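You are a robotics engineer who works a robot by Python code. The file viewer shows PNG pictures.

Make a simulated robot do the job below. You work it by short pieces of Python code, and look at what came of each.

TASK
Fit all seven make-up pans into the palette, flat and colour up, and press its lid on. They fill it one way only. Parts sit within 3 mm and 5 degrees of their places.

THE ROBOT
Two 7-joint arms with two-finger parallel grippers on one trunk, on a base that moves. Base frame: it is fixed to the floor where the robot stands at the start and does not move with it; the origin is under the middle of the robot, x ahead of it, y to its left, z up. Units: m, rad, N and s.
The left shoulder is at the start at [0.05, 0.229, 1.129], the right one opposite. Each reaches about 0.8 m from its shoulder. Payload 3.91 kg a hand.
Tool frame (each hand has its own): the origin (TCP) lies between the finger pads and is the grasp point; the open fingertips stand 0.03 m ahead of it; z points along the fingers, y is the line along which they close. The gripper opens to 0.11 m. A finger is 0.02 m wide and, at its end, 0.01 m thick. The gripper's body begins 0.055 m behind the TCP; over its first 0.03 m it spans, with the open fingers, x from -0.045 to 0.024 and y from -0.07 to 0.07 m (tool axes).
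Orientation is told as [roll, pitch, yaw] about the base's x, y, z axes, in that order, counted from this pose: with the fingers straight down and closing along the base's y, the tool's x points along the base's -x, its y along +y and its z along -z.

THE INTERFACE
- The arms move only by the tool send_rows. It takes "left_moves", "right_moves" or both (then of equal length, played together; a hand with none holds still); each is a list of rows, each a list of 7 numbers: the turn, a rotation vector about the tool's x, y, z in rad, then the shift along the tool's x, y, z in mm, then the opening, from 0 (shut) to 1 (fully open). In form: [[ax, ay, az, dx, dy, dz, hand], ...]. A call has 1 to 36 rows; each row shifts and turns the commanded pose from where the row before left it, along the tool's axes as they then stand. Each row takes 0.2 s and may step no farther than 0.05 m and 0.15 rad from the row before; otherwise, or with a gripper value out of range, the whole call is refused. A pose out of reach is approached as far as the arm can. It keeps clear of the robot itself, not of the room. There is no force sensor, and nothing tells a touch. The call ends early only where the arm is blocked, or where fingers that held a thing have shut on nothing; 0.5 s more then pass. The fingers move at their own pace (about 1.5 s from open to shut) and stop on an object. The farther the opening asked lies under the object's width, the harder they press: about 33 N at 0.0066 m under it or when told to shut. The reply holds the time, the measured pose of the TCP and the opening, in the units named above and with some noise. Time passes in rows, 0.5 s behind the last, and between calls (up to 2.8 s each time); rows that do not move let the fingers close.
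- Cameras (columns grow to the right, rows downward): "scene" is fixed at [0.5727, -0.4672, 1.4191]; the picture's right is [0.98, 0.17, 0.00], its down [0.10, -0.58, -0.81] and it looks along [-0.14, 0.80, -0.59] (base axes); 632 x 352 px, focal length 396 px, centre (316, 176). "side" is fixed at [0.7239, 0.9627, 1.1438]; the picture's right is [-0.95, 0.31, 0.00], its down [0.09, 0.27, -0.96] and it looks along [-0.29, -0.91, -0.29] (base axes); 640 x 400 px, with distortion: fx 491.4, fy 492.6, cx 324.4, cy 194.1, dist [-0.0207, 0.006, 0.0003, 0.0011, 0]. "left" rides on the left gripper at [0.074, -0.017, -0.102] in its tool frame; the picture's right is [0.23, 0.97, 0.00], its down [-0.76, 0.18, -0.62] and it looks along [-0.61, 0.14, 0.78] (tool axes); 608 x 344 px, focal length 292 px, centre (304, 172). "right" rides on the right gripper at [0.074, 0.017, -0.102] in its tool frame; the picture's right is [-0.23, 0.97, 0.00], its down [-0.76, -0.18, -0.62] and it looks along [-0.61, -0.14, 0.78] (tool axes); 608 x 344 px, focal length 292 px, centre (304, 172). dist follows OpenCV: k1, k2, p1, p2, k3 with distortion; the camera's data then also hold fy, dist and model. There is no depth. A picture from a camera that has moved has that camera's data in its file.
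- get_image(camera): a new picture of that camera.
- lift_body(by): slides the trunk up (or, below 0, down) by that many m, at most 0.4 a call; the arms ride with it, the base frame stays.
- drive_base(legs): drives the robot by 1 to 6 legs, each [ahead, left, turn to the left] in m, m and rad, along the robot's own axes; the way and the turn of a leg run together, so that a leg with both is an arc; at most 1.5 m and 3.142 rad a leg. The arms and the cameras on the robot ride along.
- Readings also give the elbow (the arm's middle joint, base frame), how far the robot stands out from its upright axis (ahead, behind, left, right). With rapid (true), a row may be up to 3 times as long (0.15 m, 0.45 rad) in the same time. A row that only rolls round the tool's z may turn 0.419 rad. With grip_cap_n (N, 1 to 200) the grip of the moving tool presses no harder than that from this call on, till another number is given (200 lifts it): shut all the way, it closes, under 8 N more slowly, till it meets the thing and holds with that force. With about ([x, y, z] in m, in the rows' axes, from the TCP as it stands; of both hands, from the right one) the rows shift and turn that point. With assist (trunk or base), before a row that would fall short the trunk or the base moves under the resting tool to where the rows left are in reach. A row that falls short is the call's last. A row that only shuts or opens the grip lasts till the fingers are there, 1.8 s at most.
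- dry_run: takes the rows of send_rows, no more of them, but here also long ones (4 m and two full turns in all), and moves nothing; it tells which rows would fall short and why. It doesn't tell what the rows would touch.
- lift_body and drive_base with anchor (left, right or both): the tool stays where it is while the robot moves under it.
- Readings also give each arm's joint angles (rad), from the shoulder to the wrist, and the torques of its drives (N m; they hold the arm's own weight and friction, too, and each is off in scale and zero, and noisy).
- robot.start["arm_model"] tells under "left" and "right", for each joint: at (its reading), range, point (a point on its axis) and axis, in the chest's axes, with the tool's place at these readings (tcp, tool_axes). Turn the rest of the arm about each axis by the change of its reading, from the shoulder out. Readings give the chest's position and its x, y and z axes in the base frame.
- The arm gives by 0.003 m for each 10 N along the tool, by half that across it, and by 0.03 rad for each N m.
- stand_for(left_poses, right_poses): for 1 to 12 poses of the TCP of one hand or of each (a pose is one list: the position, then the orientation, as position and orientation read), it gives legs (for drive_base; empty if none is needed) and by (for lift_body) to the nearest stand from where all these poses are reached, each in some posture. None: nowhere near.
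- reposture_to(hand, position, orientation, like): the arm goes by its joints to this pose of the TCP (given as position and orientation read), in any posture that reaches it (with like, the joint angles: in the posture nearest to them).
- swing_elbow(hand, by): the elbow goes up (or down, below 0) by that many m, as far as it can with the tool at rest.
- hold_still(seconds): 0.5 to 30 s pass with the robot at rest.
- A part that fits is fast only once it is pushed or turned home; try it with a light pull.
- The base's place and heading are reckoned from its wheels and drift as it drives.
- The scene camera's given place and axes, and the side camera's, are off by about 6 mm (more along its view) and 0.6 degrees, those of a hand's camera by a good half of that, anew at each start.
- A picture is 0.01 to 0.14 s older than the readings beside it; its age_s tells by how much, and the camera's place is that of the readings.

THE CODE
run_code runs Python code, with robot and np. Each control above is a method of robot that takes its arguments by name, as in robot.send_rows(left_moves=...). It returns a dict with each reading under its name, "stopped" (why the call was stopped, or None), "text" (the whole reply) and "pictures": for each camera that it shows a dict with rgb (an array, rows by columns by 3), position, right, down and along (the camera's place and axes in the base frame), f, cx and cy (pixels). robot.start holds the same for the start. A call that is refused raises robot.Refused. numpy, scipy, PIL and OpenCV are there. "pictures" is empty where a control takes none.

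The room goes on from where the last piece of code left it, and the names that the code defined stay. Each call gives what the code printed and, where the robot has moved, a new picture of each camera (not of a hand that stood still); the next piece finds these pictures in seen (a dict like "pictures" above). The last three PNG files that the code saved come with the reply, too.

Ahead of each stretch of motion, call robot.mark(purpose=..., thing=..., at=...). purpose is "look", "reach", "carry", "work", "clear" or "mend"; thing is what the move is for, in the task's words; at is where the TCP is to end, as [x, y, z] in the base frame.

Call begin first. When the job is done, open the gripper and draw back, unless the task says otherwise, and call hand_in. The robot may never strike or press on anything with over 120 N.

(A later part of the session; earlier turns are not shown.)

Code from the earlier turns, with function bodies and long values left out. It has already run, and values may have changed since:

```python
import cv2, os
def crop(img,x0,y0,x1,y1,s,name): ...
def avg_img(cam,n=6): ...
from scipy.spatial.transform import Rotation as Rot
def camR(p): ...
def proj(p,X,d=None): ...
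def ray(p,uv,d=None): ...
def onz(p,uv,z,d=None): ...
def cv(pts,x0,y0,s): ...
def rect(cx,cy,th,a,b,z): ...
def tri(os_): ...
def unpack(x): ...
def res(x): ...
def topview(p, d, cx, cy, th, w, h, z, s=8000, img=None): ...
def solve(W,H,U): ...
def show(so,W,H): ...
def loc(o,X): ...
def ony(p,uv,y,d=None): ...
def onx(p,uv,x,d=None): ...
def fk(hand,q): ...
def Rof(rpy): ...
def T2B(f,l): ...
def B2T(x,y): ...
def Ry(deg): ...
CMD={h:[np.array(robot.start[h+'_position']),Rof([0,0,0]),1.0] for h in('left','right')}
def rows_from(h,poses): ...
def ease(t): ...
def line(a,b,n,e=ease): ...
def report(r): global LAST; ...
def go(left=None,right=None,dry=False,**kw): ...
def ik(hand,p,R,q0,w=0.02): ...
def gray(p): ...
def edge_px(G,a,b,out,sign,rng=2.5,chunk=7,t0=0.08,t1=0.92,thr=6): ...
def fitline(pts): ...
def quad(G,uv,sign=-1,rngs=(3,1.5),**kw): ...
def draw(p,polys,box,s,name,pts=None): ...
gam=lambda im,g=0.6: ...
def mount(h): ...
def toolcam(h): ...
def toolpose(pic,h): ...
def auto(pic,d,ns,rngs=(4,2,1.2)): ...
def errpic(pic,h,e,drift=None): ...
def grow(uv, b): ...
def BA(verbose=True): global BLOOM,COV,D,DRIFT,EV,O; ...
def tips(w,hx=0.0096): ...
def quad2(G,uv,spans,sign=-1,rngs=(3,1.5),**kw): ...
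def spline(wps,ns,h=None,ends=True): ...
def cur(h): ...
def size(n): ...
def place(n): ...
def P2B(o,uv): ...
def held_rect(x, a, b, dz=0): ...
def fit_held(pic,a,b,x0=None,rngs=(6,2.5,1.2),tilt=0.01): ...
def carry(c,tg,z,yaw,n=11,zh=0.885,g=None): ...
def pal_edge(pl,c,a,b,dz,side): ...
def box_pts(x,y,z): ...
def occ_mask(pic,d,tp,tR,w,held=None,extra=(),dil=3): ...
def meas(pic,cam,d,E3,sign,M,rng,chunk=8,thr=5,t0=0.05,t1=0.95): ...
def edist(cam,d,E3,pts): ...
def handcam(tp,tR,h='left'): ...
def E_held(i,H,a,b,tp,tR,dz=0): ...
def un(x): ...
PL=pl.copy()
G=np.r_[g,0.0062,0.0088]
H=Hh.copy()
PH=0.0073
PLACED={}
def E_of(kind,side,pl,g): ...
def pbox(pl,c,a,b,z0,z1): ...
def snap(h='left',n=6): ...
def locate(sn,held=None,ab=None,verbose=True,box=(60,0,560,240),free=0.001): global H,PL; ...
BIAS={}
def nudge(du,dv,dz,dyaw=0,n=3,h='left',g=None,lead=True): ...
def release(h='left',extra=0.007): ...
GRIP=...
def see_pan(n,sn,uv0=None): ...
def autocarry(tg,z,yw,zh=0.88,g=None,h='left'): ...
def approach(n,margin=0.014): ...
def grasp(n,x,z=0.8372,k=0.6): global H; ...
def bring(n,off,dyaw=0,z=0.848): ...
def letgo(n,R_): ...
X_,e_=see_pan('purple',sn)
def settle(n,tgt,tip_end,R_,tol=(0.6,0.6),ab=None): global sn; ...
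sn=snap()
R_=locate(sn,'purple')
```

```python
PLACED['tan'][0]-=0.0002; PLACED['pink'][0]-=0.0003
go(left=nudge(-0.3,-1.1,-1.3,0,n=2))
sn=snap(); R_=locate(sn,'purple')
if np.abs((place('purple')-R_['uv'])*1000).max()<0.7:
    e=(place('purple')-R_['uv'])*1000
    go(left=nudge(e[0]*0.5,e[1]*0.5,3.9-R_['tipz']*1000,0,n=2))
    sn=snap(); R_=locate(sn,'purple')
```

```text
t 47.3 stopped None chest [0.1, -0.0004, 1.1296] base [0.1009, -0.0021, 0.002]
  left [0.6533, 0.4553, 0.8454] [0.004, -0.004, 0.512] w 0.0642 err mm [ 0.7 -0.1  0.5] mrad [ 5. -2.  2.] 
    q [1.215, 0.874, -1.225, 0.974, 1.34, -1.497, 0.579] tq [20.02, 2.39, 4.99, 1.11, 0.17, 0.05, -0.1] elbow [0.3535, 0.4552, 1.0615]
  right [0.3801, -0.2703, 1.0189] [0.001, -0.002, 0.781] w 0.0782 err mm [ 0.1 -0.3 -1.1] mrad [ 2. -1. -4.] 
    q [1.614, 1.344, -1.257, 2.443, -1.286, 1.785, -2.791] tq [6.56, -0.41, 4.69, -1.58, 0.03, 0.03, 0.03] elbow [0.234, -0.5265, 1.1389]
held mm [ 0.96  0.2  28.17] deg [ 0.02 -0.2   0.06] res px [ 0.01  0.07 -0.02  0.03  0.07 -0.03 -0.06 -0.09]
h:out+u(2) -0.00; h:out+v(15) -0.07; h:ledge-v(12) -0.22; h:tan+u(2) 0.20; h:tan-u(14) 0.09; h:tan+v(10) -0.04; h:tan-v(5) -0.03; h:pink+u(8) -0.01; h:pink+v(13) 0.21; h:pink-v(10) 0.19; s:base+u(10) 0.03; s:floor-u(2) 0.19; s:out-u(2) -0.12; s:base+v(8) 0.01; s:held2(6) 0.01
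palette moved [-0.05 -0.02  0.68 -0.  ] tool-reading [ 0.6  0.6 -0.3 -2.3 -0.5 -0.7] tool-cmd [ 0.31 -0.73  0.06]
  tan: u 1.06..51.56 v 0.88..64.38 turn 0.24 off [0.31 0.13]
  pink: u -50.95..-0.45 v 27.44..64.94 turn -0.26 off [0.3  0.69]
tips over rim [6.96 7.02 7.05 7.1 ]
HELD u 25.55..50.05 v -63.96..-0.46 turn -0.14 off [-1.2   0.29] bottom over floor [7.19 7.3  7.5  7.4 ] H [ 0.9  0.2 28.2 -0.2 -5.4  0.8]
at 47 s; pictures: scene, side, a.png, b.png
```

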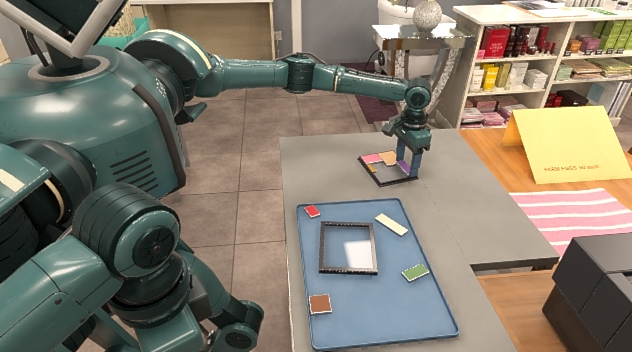

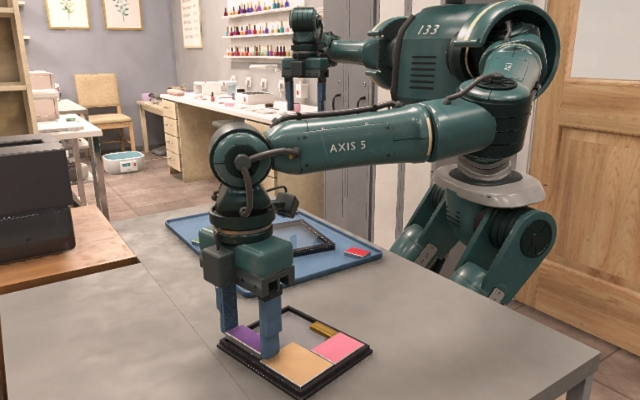

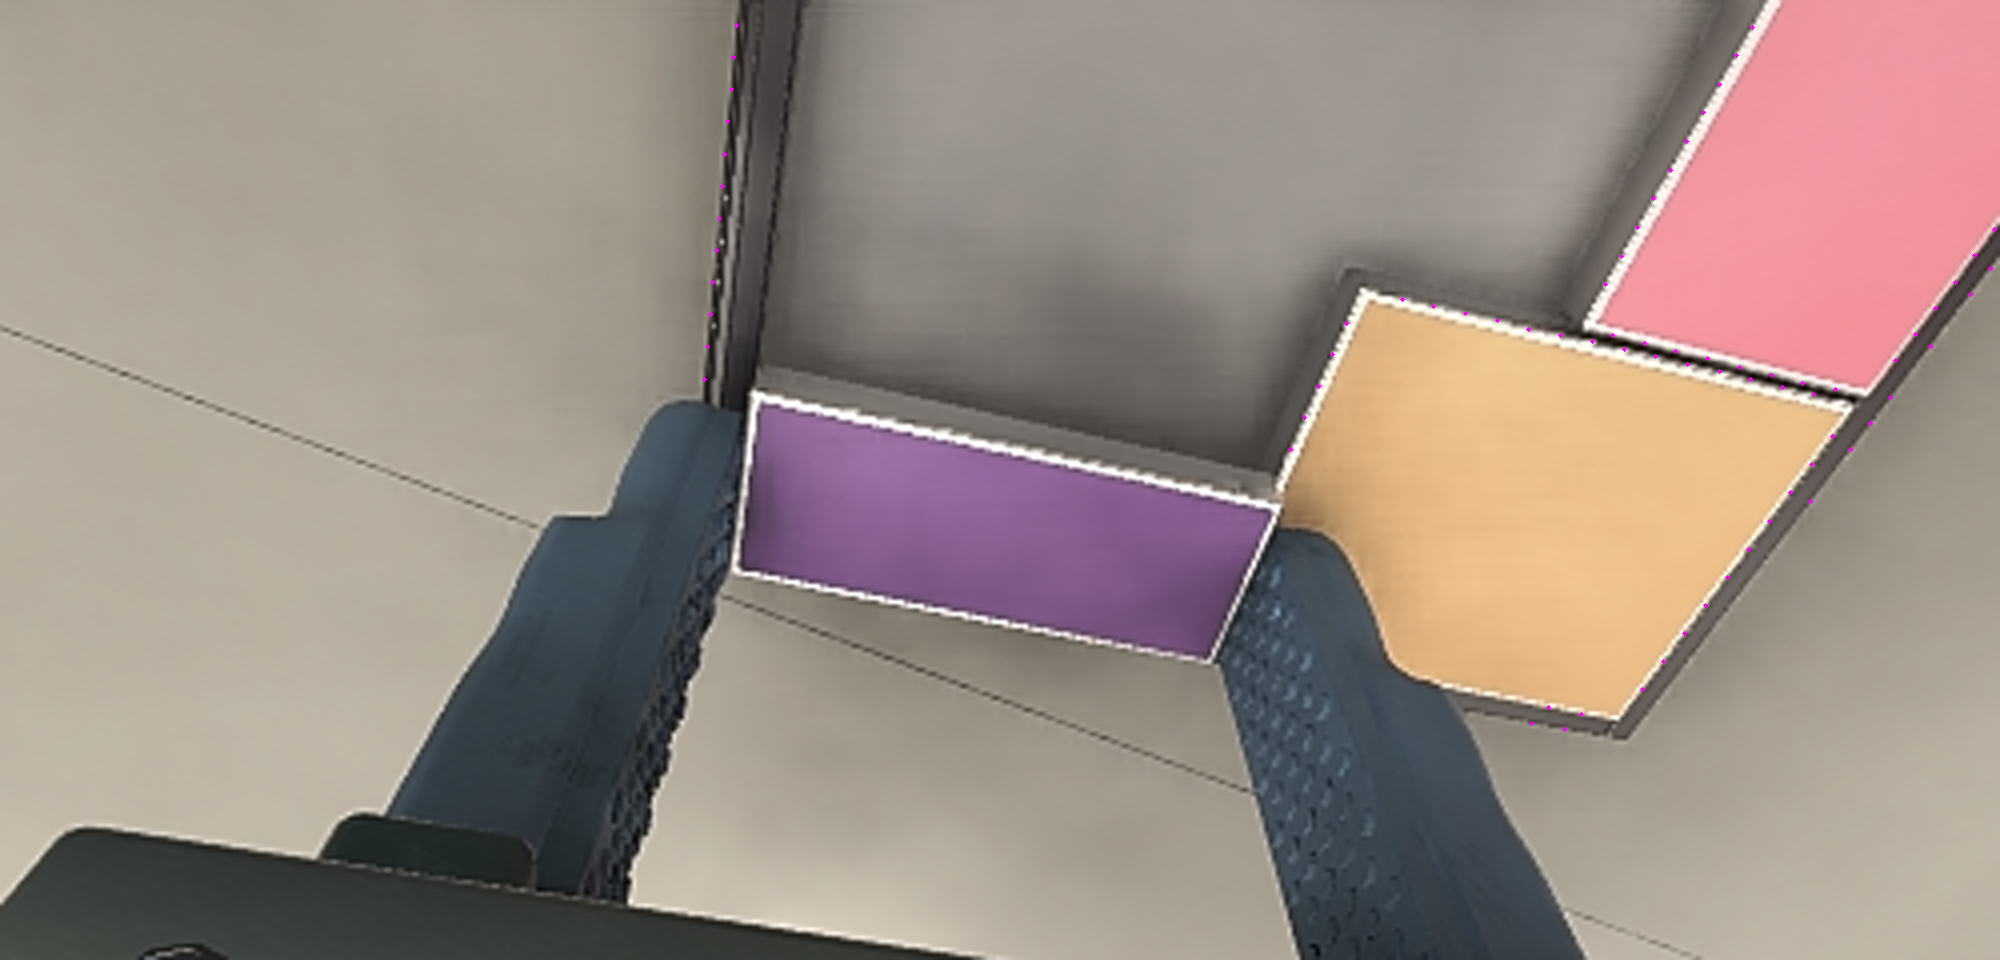

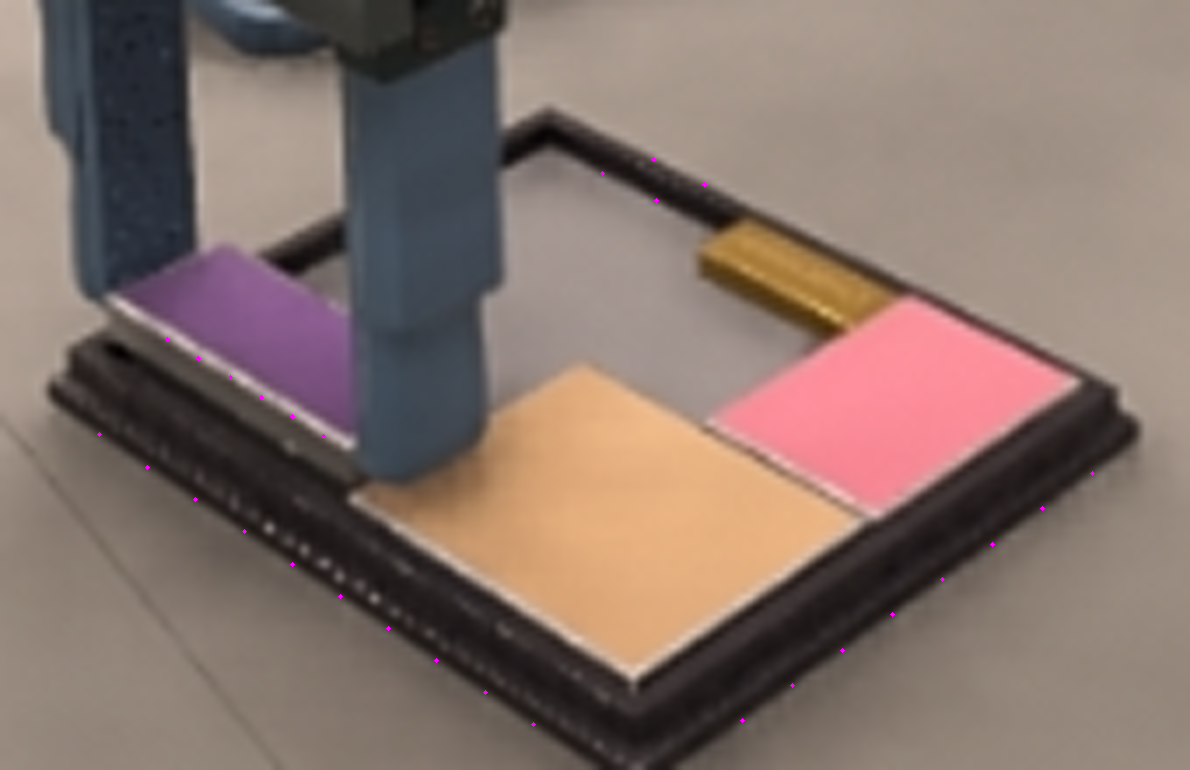

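```python
def steps(ds,h='left'):
    p,R,g=CMD[h]; out=[]
    for d in ds:
        xy=P2B([0,0,PL[2]],[d[0]/1000,d[1]/1000]); out.append([p+[xy[0],xy[1],d[2]/1000],Rot.from_rotvec([0,0,np.radians(d[3] if len(d)>3 else 0)]).as_matrix()@R,g])
    return out
go(left=steps([(0.2,-0.1,-1.6),(0.5,-0.15,-2.9),(1.1,-0.2,-3.1)]))
sn=snap(); R_=locate(sn,'purple')
```

```text
t 48.1 stopped None chest [0.0999, -0.0006, 1.1296] base [0.1008, -0.0021, 0.002]
  left [0.6541, 0.4546, 0.8435] [0.006, -0.004, 0.512] w 0.0642 err mm [ 0.4 -1.2  1.7] mrad [ 7. -1.  2.] 
    q [1.213, 0.862, -1.223, 0.951, 1.337, -1.492, 0.569] tq [20.73, 1.51, 4.68, 0.76, 0.1, 0.18, -0.19] elbow [0.3549, 0.4499, 1.0605]
  right [0.3799, -0.2705, 1.0189] [0.001, -0.002, 0.781] w 0.0782 err mm [-0.1 -0.5 -1.1] mrad [ 2. -1. -4.] 
    q [1.614, 1.344, -1.257, 2.443, -1.286, 1.785, -2.791] tq [6.56, -0.39, 4.42, -1.5, 0.0, 0.03, 0.01] elbow [0.234, -0.5265, 1.1389]
held mm [ 0.97  0.2  28.16] deg [ 0.01 -0.21  0.05] res px [ 0.01  0.07 -0.02  0.04  0.06 -0.03 -0.06 -0.09]
h:out+u(2) -0.01; h:out+v(14) -0.09; h:ledge-v(12) -0.27; h:tan+u(3) 0.18; h:tan-u(14) 0.13; h:tan+v(11) -0.03; h:tan-v(6) -0.01; h:pink+u(8) 0.00; h:pink+v(13) 0.23; h:pink-v(10) 0.21; s:base+u(10) 0.03; s:floor-u(2) 0.18; s:out-u(2) -0.13; s:base+v(8) 0.01; s:held2(6) 0.01
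palette moved [ 0.01 -0.   -0.57 -0.  ] tool-reading [ 0.7  0.9 -0.8 -4.  -0.9 -0.5] tool-cmd [ 0.69 -0.62  0.47]
  tan: u 1.11..51.61 v 0.89..64.39 turn 0.23 off [0.36 0.14]
  pink: u -50.95..-0.45 v 27.46..64.96 turn -0.27 off [0.3  0.71]
tips over rim [4.27 4.32 4.37 4.42]
HELD u 27.03..51.53 v -64.22..-0.72 turn -0.09 off [0.28 0.03] bottom over floor [4.49 4.63 4.83 4.7 ] H [ 0.9  0.2 28.2 -0.6 -5.7  0.3]
at 48 s; pictures: scene, side, a.png, b.png
```

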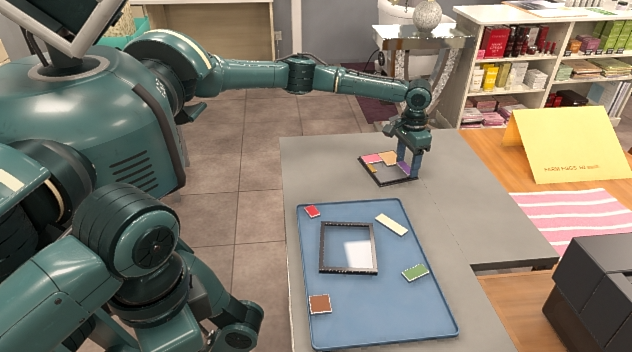

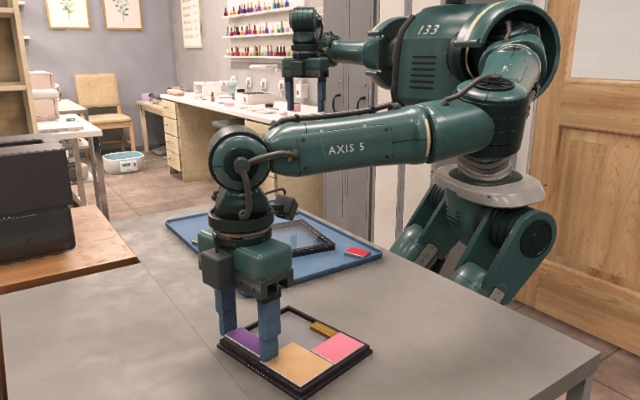

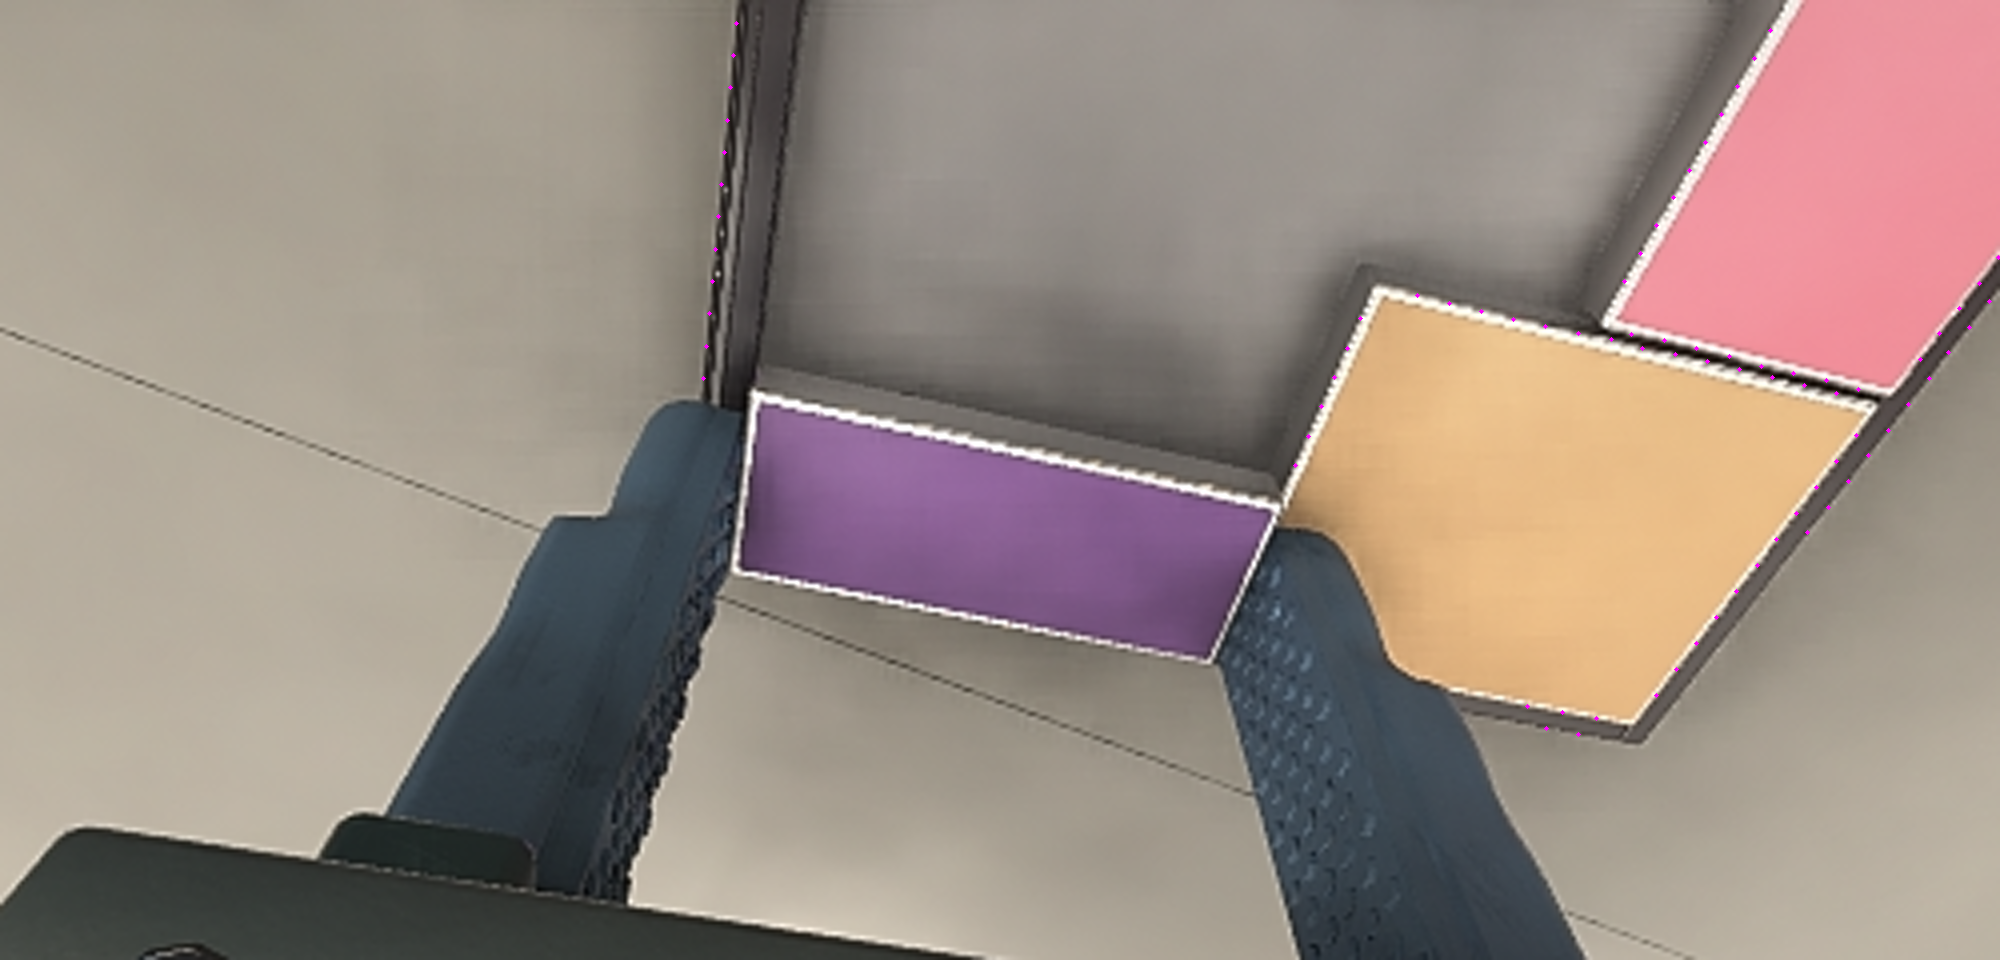

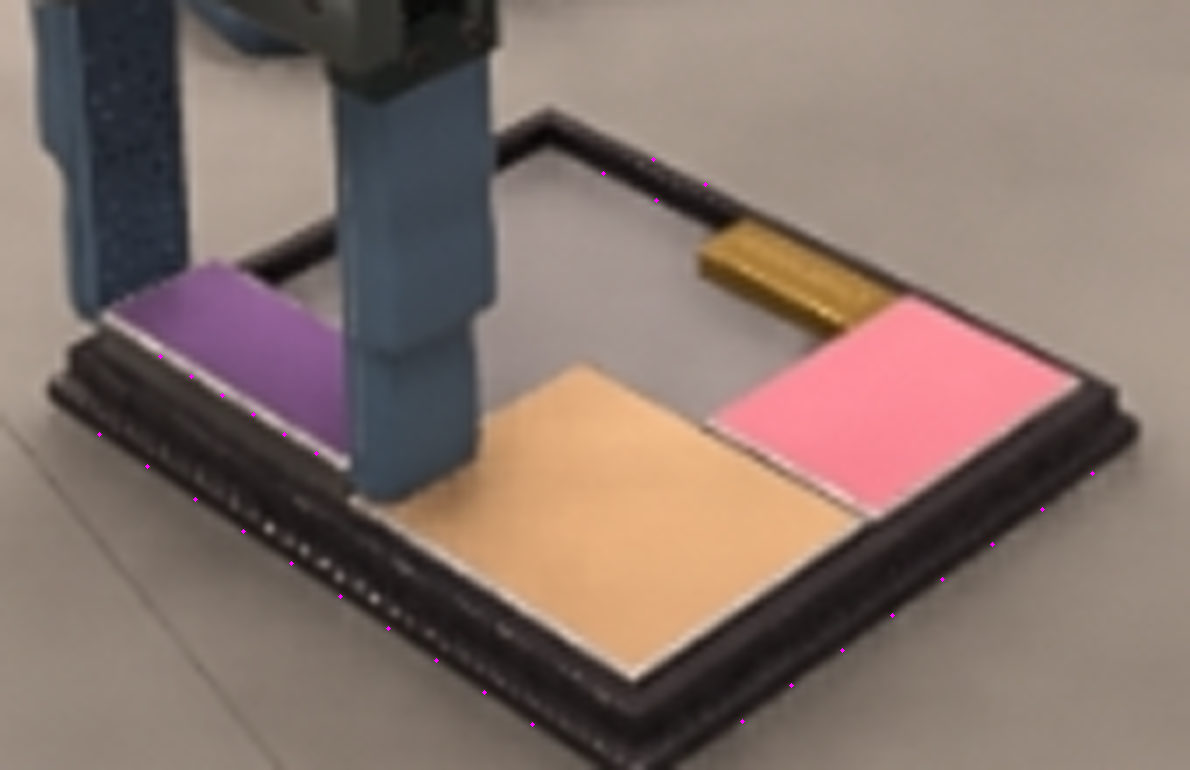

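```python
def seated(n):
    """height and tilt of a released pan from the hand picture"""
    global sn
    sn=snap(); r=locate(sn,None,verbose=False,free=0.002)
    a,b=GRIP[n][1]; x0=H.copy(); x0[2]=0.03+r['tipz']-(PH-G[2]); x0[3:5]=0
    x,q=fit_held(sn['S'],a,b,x0,rngs=(2,1.2),tilt=0.05)
    print('height over seat mm',((x0[2]-x[2])*1000).round(2))
    os.replace('a.png','c.png')
    return abs(x0[2]-x[2])<0.0015 and abs(x[4])<0.035
letgo('purple',R_)
if seated('purple'):
    sn=approach('cream'); X_,e_=see_pan('cream',sn)
    crop(sn['F']['rgb'],210,290,380,400,7,'b.png')
```

```text
t 48.7 stopped None chest [0.1, -0.0007, 1.1296] base [0.1009, -0.0022, 0.002]
  left [0.6546, 0.4541, 0.8437] [-0.001, -0.001, 0.511] w 0.0707 err mm [ 0.9 -1.7  1.9] mrad [-0. -1.  1.] 
    q [1.213, 0.862, -1.222, 0.948, 1.342, -1.492, 0.564] tq [18.86, 2.27, 3.96, 0.64, -0.04, -0.21, -0.05] elbow [0.3549, 0.4499, 1.0605]
  right [0.38, -0.2706, 1.0188] [0.001, -0.002, 0.781] w 0.0782 err mm [ 0.  -0.6 -1.2] mrad [ 2. -1. -4.] 
    q [1.614, 1.344, -1.257, 2.443, -1.286, 1.785, -2.793] tq [6.6, -0.5, 4.44, -1.38, 0.08, 0.02, -0.01] elbow [0.234, -0.5265, 1.1389]
palette moved [-0.01  0.    0.06 -0.  ] tool-reading [ 0.7  1.  -0.7 -1.9  0.4 -0.7] tool-cmd [ 1.66 -0.89  0.4 ]
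  tan: u 1.26..51.76 v 1.45..64.95 turn 0.11 off [0.51 0.7 ]
  pink: u -50.77..-0.27 v 27.42..64.92 turn -0.37 off [0.48 0.67]
  purple: u 27.17..51.67 v -63.98..-0.48 turn -0.19 off [0.42 0.27]
tips over rim [4.41 4.4  4.16 4.15]
Traceback (most recent call last):
  File "code38", line 7, in seated
    x,q=fit_held(sn['S'],a,b,x0,rngs=(2,1.2),tilt=0.05)
        ~~~~~~~~^^^^^^^^^^^^^^^^^^^^^^^^^^^^^^^^^^^^^^^
  File "code22", line 12, in fit_held
    tc=toolcam('left'); q,E=quad(gray(pic),proj(tc,held_rect(x0,a,b),D['left']),rngs=rngs)
                            ~~~~^^^^^^^^^^^^^^^^^^^^^^^^^^^^^^^^^^^^^^^^^^^^^^^^^^^^^^^^^^
  File "code14", line 33, in quad
    l,pts=fitline(edge_px(G,uv[i],uv[(i+1)%4],2*uv[i]-c,sign,rng,**kw)); Ls.append(l);E.append(pts)
                  ~~~~~~~^^^^^^^^^^^^^^^^^^^^^^^^^^^^^^^^^^^^^^^^^^^^^
  File "code14", line 10, in edge_px
    k=max(1,int(L*(t1-t0)/chunk)); es=np.linspace(t0,t1,k+1); offs=np.arange(-rng-1.5,rng+1.51,0.125); pts=[]
            ~~~^^^^^^^^^^^^^^^^^
ValueError: cannot convert float NaN to integer
at 49 s; pictures: scene, left, side, a.png, b.png
```

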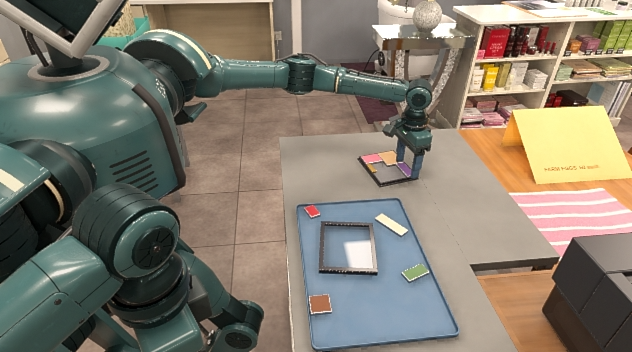

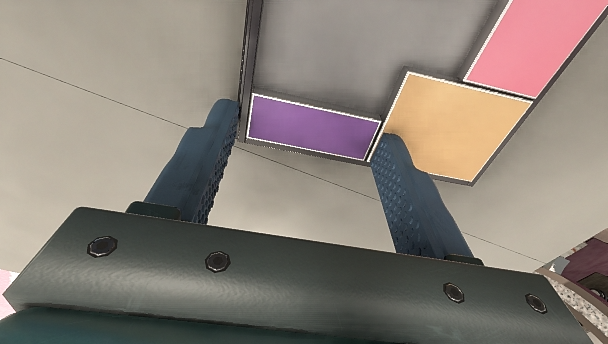

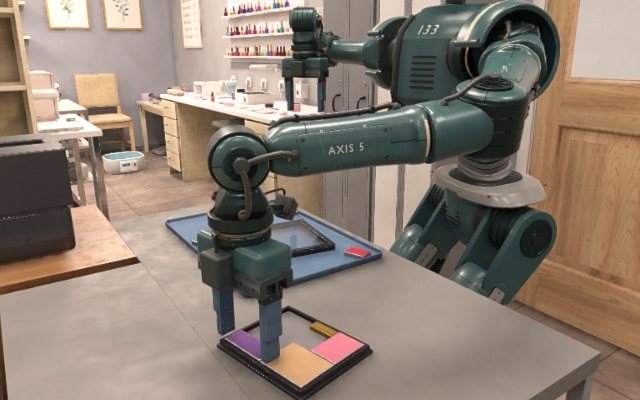

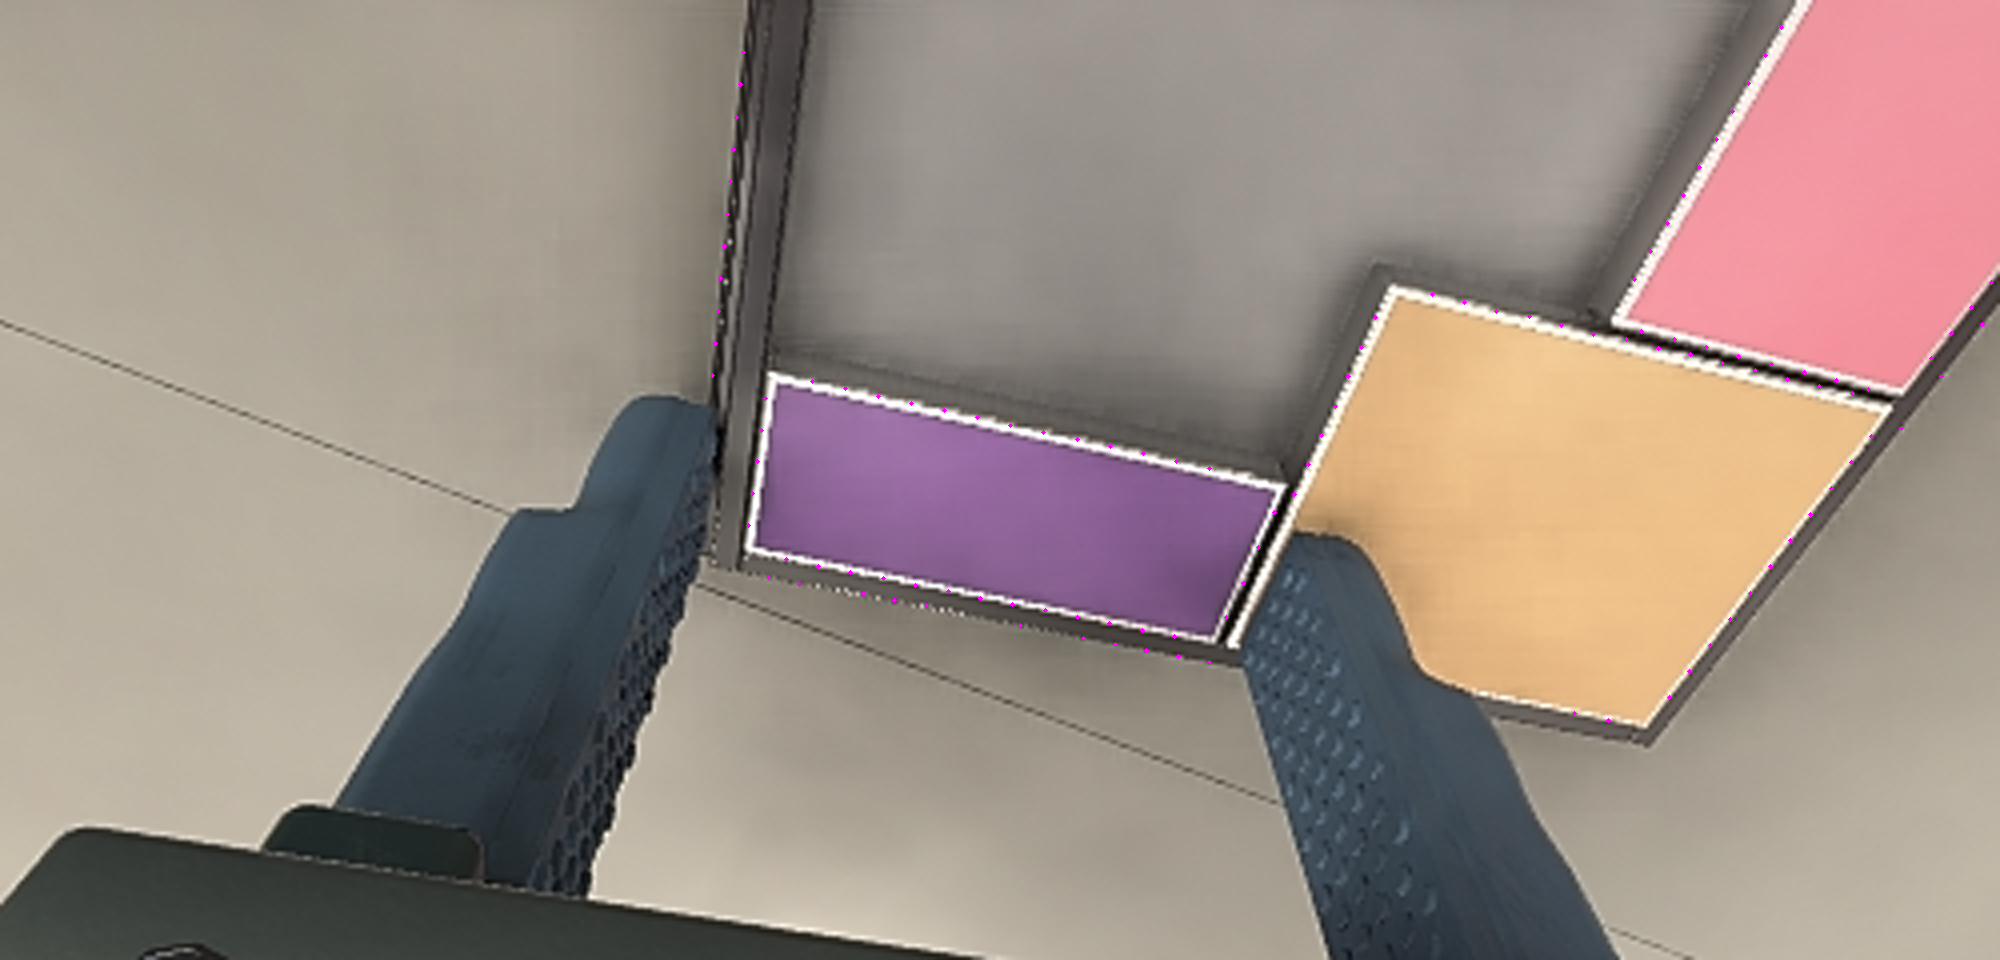

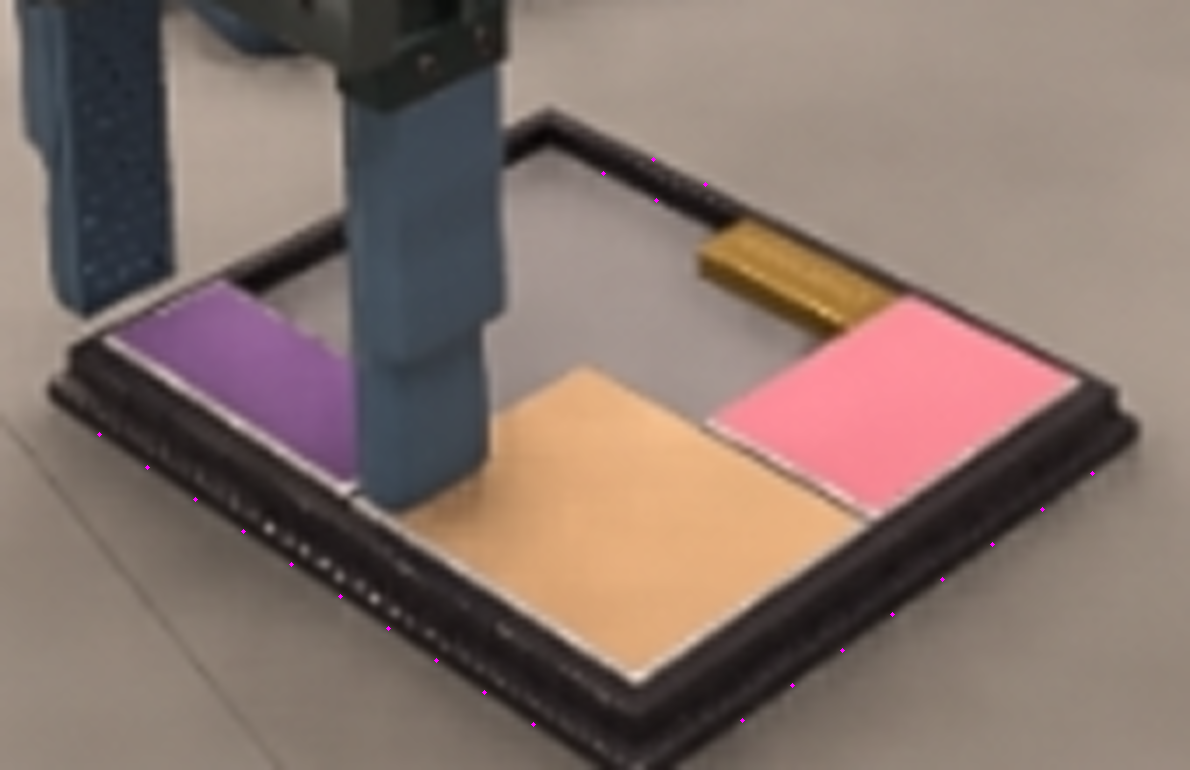

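```python
sn=approach('cream'); X_,e_=see_pan('cream',sn)
crop(sn['F']['rgb'],210,290,380,400,7,'b.png')
```

```text
every row is in reach
t 52.1 stopped None chest [0.0992, 0.0008, 1.1289] base [0.1009, -0.0021, 0.002]
  left [0.6201, 0.2204, 0.8493] [0.0, -0.001, -0.659] w 0.0384 err mm [ 1.  -1.4  0.3] mrad [-1. -1. -1.] 
    q [1.236, 0.696, -1.344, 1.48, 1.318, -1.552, 0.096] tq [20.1, 0.72, 5.81, 1.42, 0.13, 0.01, -0.05] elbow [0.3879, 0.4153, 1.0471]
  right [0.3801, -0.2703, 1.0189] [0.001, -0.002, 0.781] w 0.0782 err mm [ 0.1 -0.3 -1.1] mrad [ 2. -1. -4.] 
    q [1.616, 1.344, -1.255, 2.442, -1.283, 1.787, -2.791] tq [6.69, -0.23, 4.43, -1.46, 0.05, 0.05, -0.04] elbow [0.234, -0.5265, 1.1389]
cream in tool mm [ 1.58  1.8  40.7 ] expected [ 1.92  0.72 39.63] turn 0.04 res [-0.07 -0.08  0.12 -0.05 -0.2   0.01  0.12  0.23]
at 52 s; pictures: scene, left, side, a.png, b.png
```

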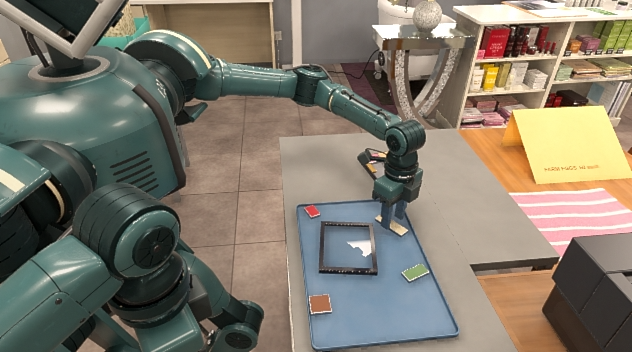

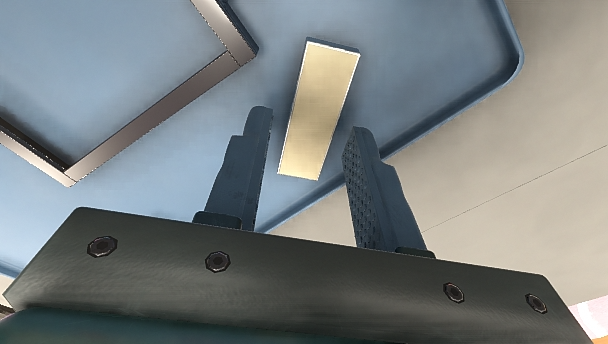

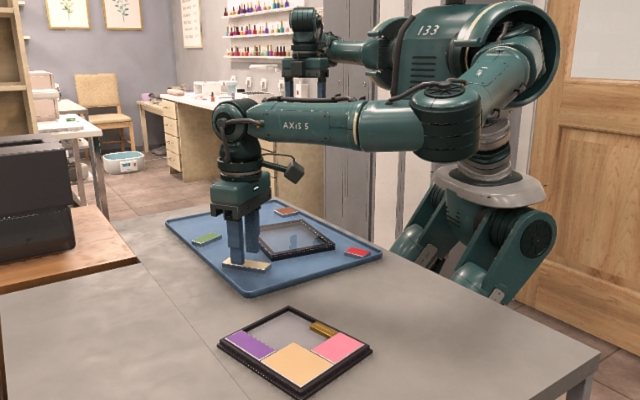

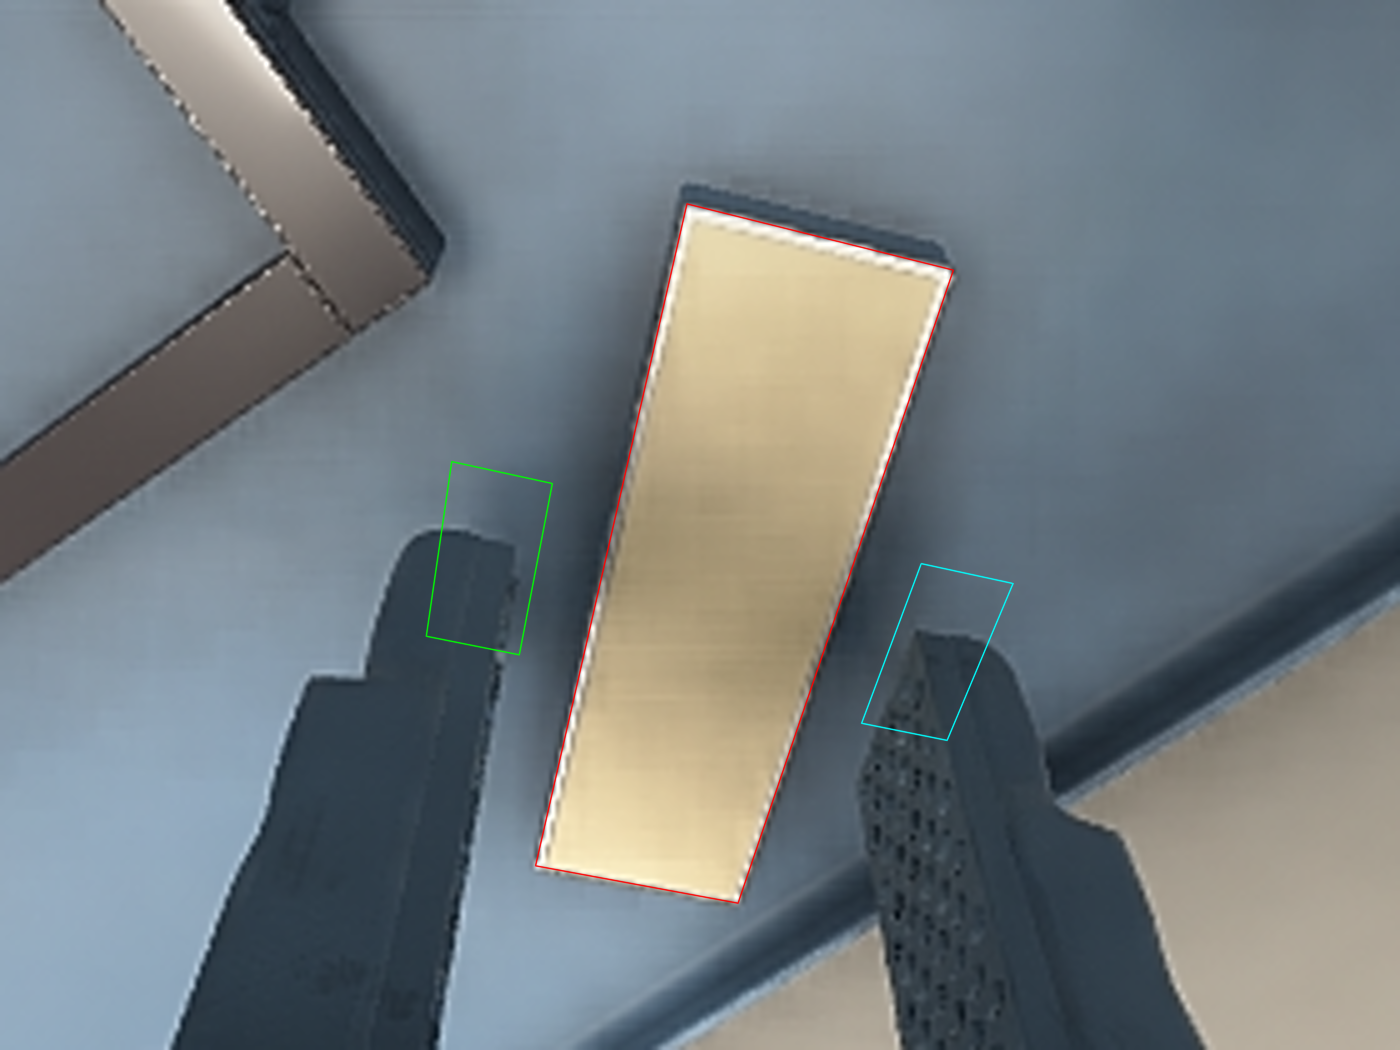

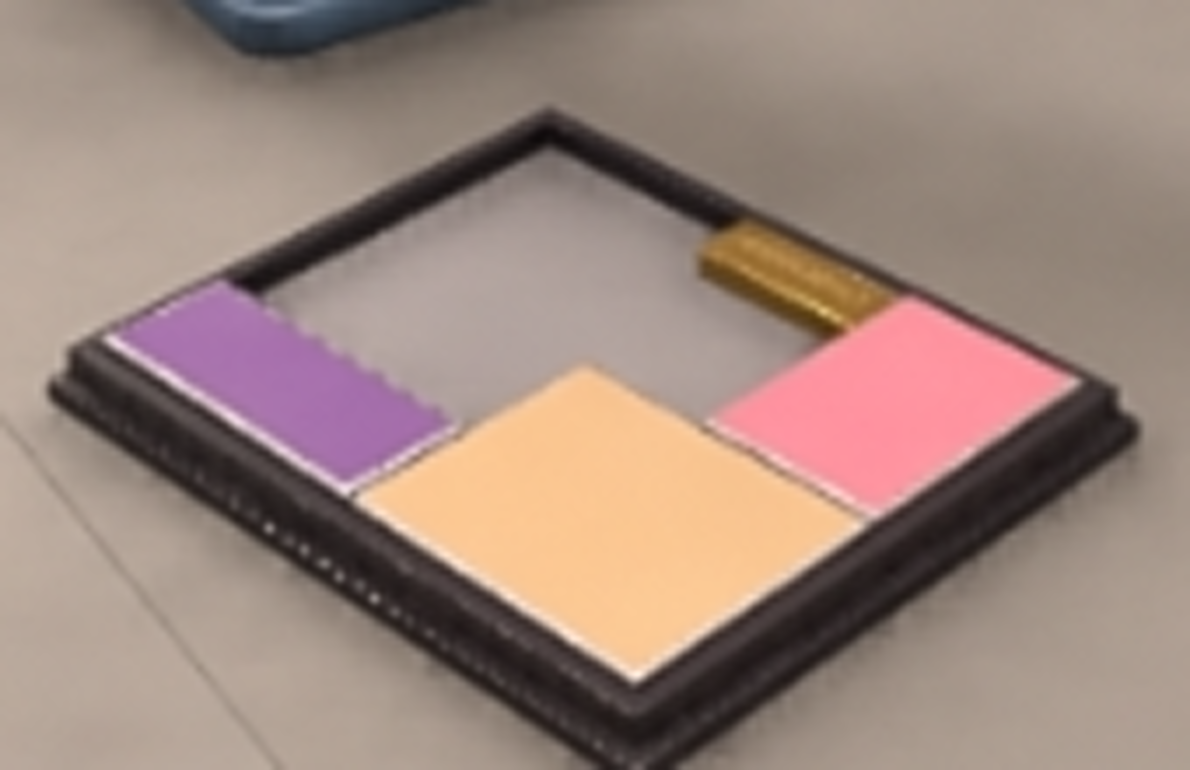

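```python
SNcream=sn
if grasp('cream',X_,z=0.8370,k=0.6):
    sn=bring('cream',(-0.5,2.5)); R_=locate(sn,'cream')
```

```text
t 54.6 stopped None chest [0.0992, 0.0008, 1.1289] base [0.1009, -0.0021, 0.002]
  left [0.6188, 0.2234, 0.8366] [0.0, -0.002, -0.659] w 0.0248 err mm [-0.2  0.2 -0.4] mrad [-1. -2. -0.] 
    q [1.213, 0.695, -1.349, 1.466, 1.302, -1.527, 0.087] tq [20.32, 0.47, 5.74, 1.25, 0.18, 0.09, -0.11] elbow [0.3866, 0.4129, 1.0448]
  right [0.3801, -0.2704, 1.0189] [0.001, -0.002, 0.781] w 0.0782 err mm [ 0.1 -0.4 -1.1] mrad [ 2. -1. -4.] 
    q [1.616, 1.344, -1.255, 2.442, -1.283, 1.787, -2.791] tq [6.32, -0.52, 4.34, -1.42, 0.03, 0.06, -0.01] elbow [0.234, -0.5265, 1.1389]
held mm [ 0.38  0.58 27.6 ] deg [-0.47  0.89 -1.4 ] res px [ 0.92  1.06 -0.68 -0.81  2.66 -0.01 -2.96 -0.36]
every row is in reach
t 58.0 stopped None chest [0.0992, 0.0008, 1.1286] base [0.1009, -0.0021, 0.002]
  left [0.6182, 0.4128, 0.8502] [-0.003, 0.001, 0.514] w 0.0248 err mm [ 1.8 -1.1  2.2] mrad [-3. -1.  2.] 
    q [1.189, 0.991, -1.264, 1.3, 1.379, -1.499, 0.796] tq [17.84, 2.21, 5.7, 0.92, 0.11, 0.1, -0.17] elbow [0.3229, 0.4793, 1.0666]
  right [0.3801, -0.2704, 1.0189] [0.001, -0.002, 0.781] w 0.0782 err mm [ 0.1 -0.4 -1.1] mrad [ 2. -1. -4.] 
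    q [1.616, 1.344, -1.255, 2.442, -1.281, 1.787, -2.791] tq [6.56, -0.52, 4.34, -1.34, 0.1, 0.03, -0.03] elbow [0.2348, -0.5254, 1.1387]
held mm [ 0.03  0.42 27.92] deg [-0.22  0.32 -0.87] res px [ 0.56  0.49 -0.48 -0.29  1.91 -0.05 -2.01 -0.24]
h:in-u(11) -0.05; h:base-u(23) 0.08; h:tan+u(3) 0.01; h:tan-u(11) 0.01; h:tan+v(7) -0.01; h:pink+u(6) -0.01; h:pink-u(7) -0.01; h:pink+v(11) 0.07; h:pink-v(10) 0.07; h:purple+u(6) -0.01; s:base+u(10) -0.05; s:base+v(8) 0.04; s:held1(4) -0.06; s:held2(2) 0.12
palette moved [ 0.12  0.01 -0.32  0.  ] tool-reading [ 0.4  0.  -0.7 -0.1 -0.8 -0.2] tool-cmd [ 1.32 -1.7   0.42]
  tan: u 0.84..51.34 v 0.70..64.20 turn 0.12 off [ 0.09 -0.05]
  pink: u -51.34..-0.84 v 26.55..64.05 turn 0.08 off [-0.09 -0.2 ]
  purple: u 26.85..51.35 v -63.98..-0.48 turn -0.16 off [0.1  0.27]
tips over rim [10.55 10.54 10.48 10.47]
HELD u -51.48..25.01 v -64.64..-40.14 turn 0.35 off [-0.23 -0.39] bottom over floor [12.36 12.28 11.5  11.58] H [ 0.3 -0.2 27.1  0.3  9.4 -5. ]
at 58 s; pictures: scene, left, side, c.png, a.png, b.png
```

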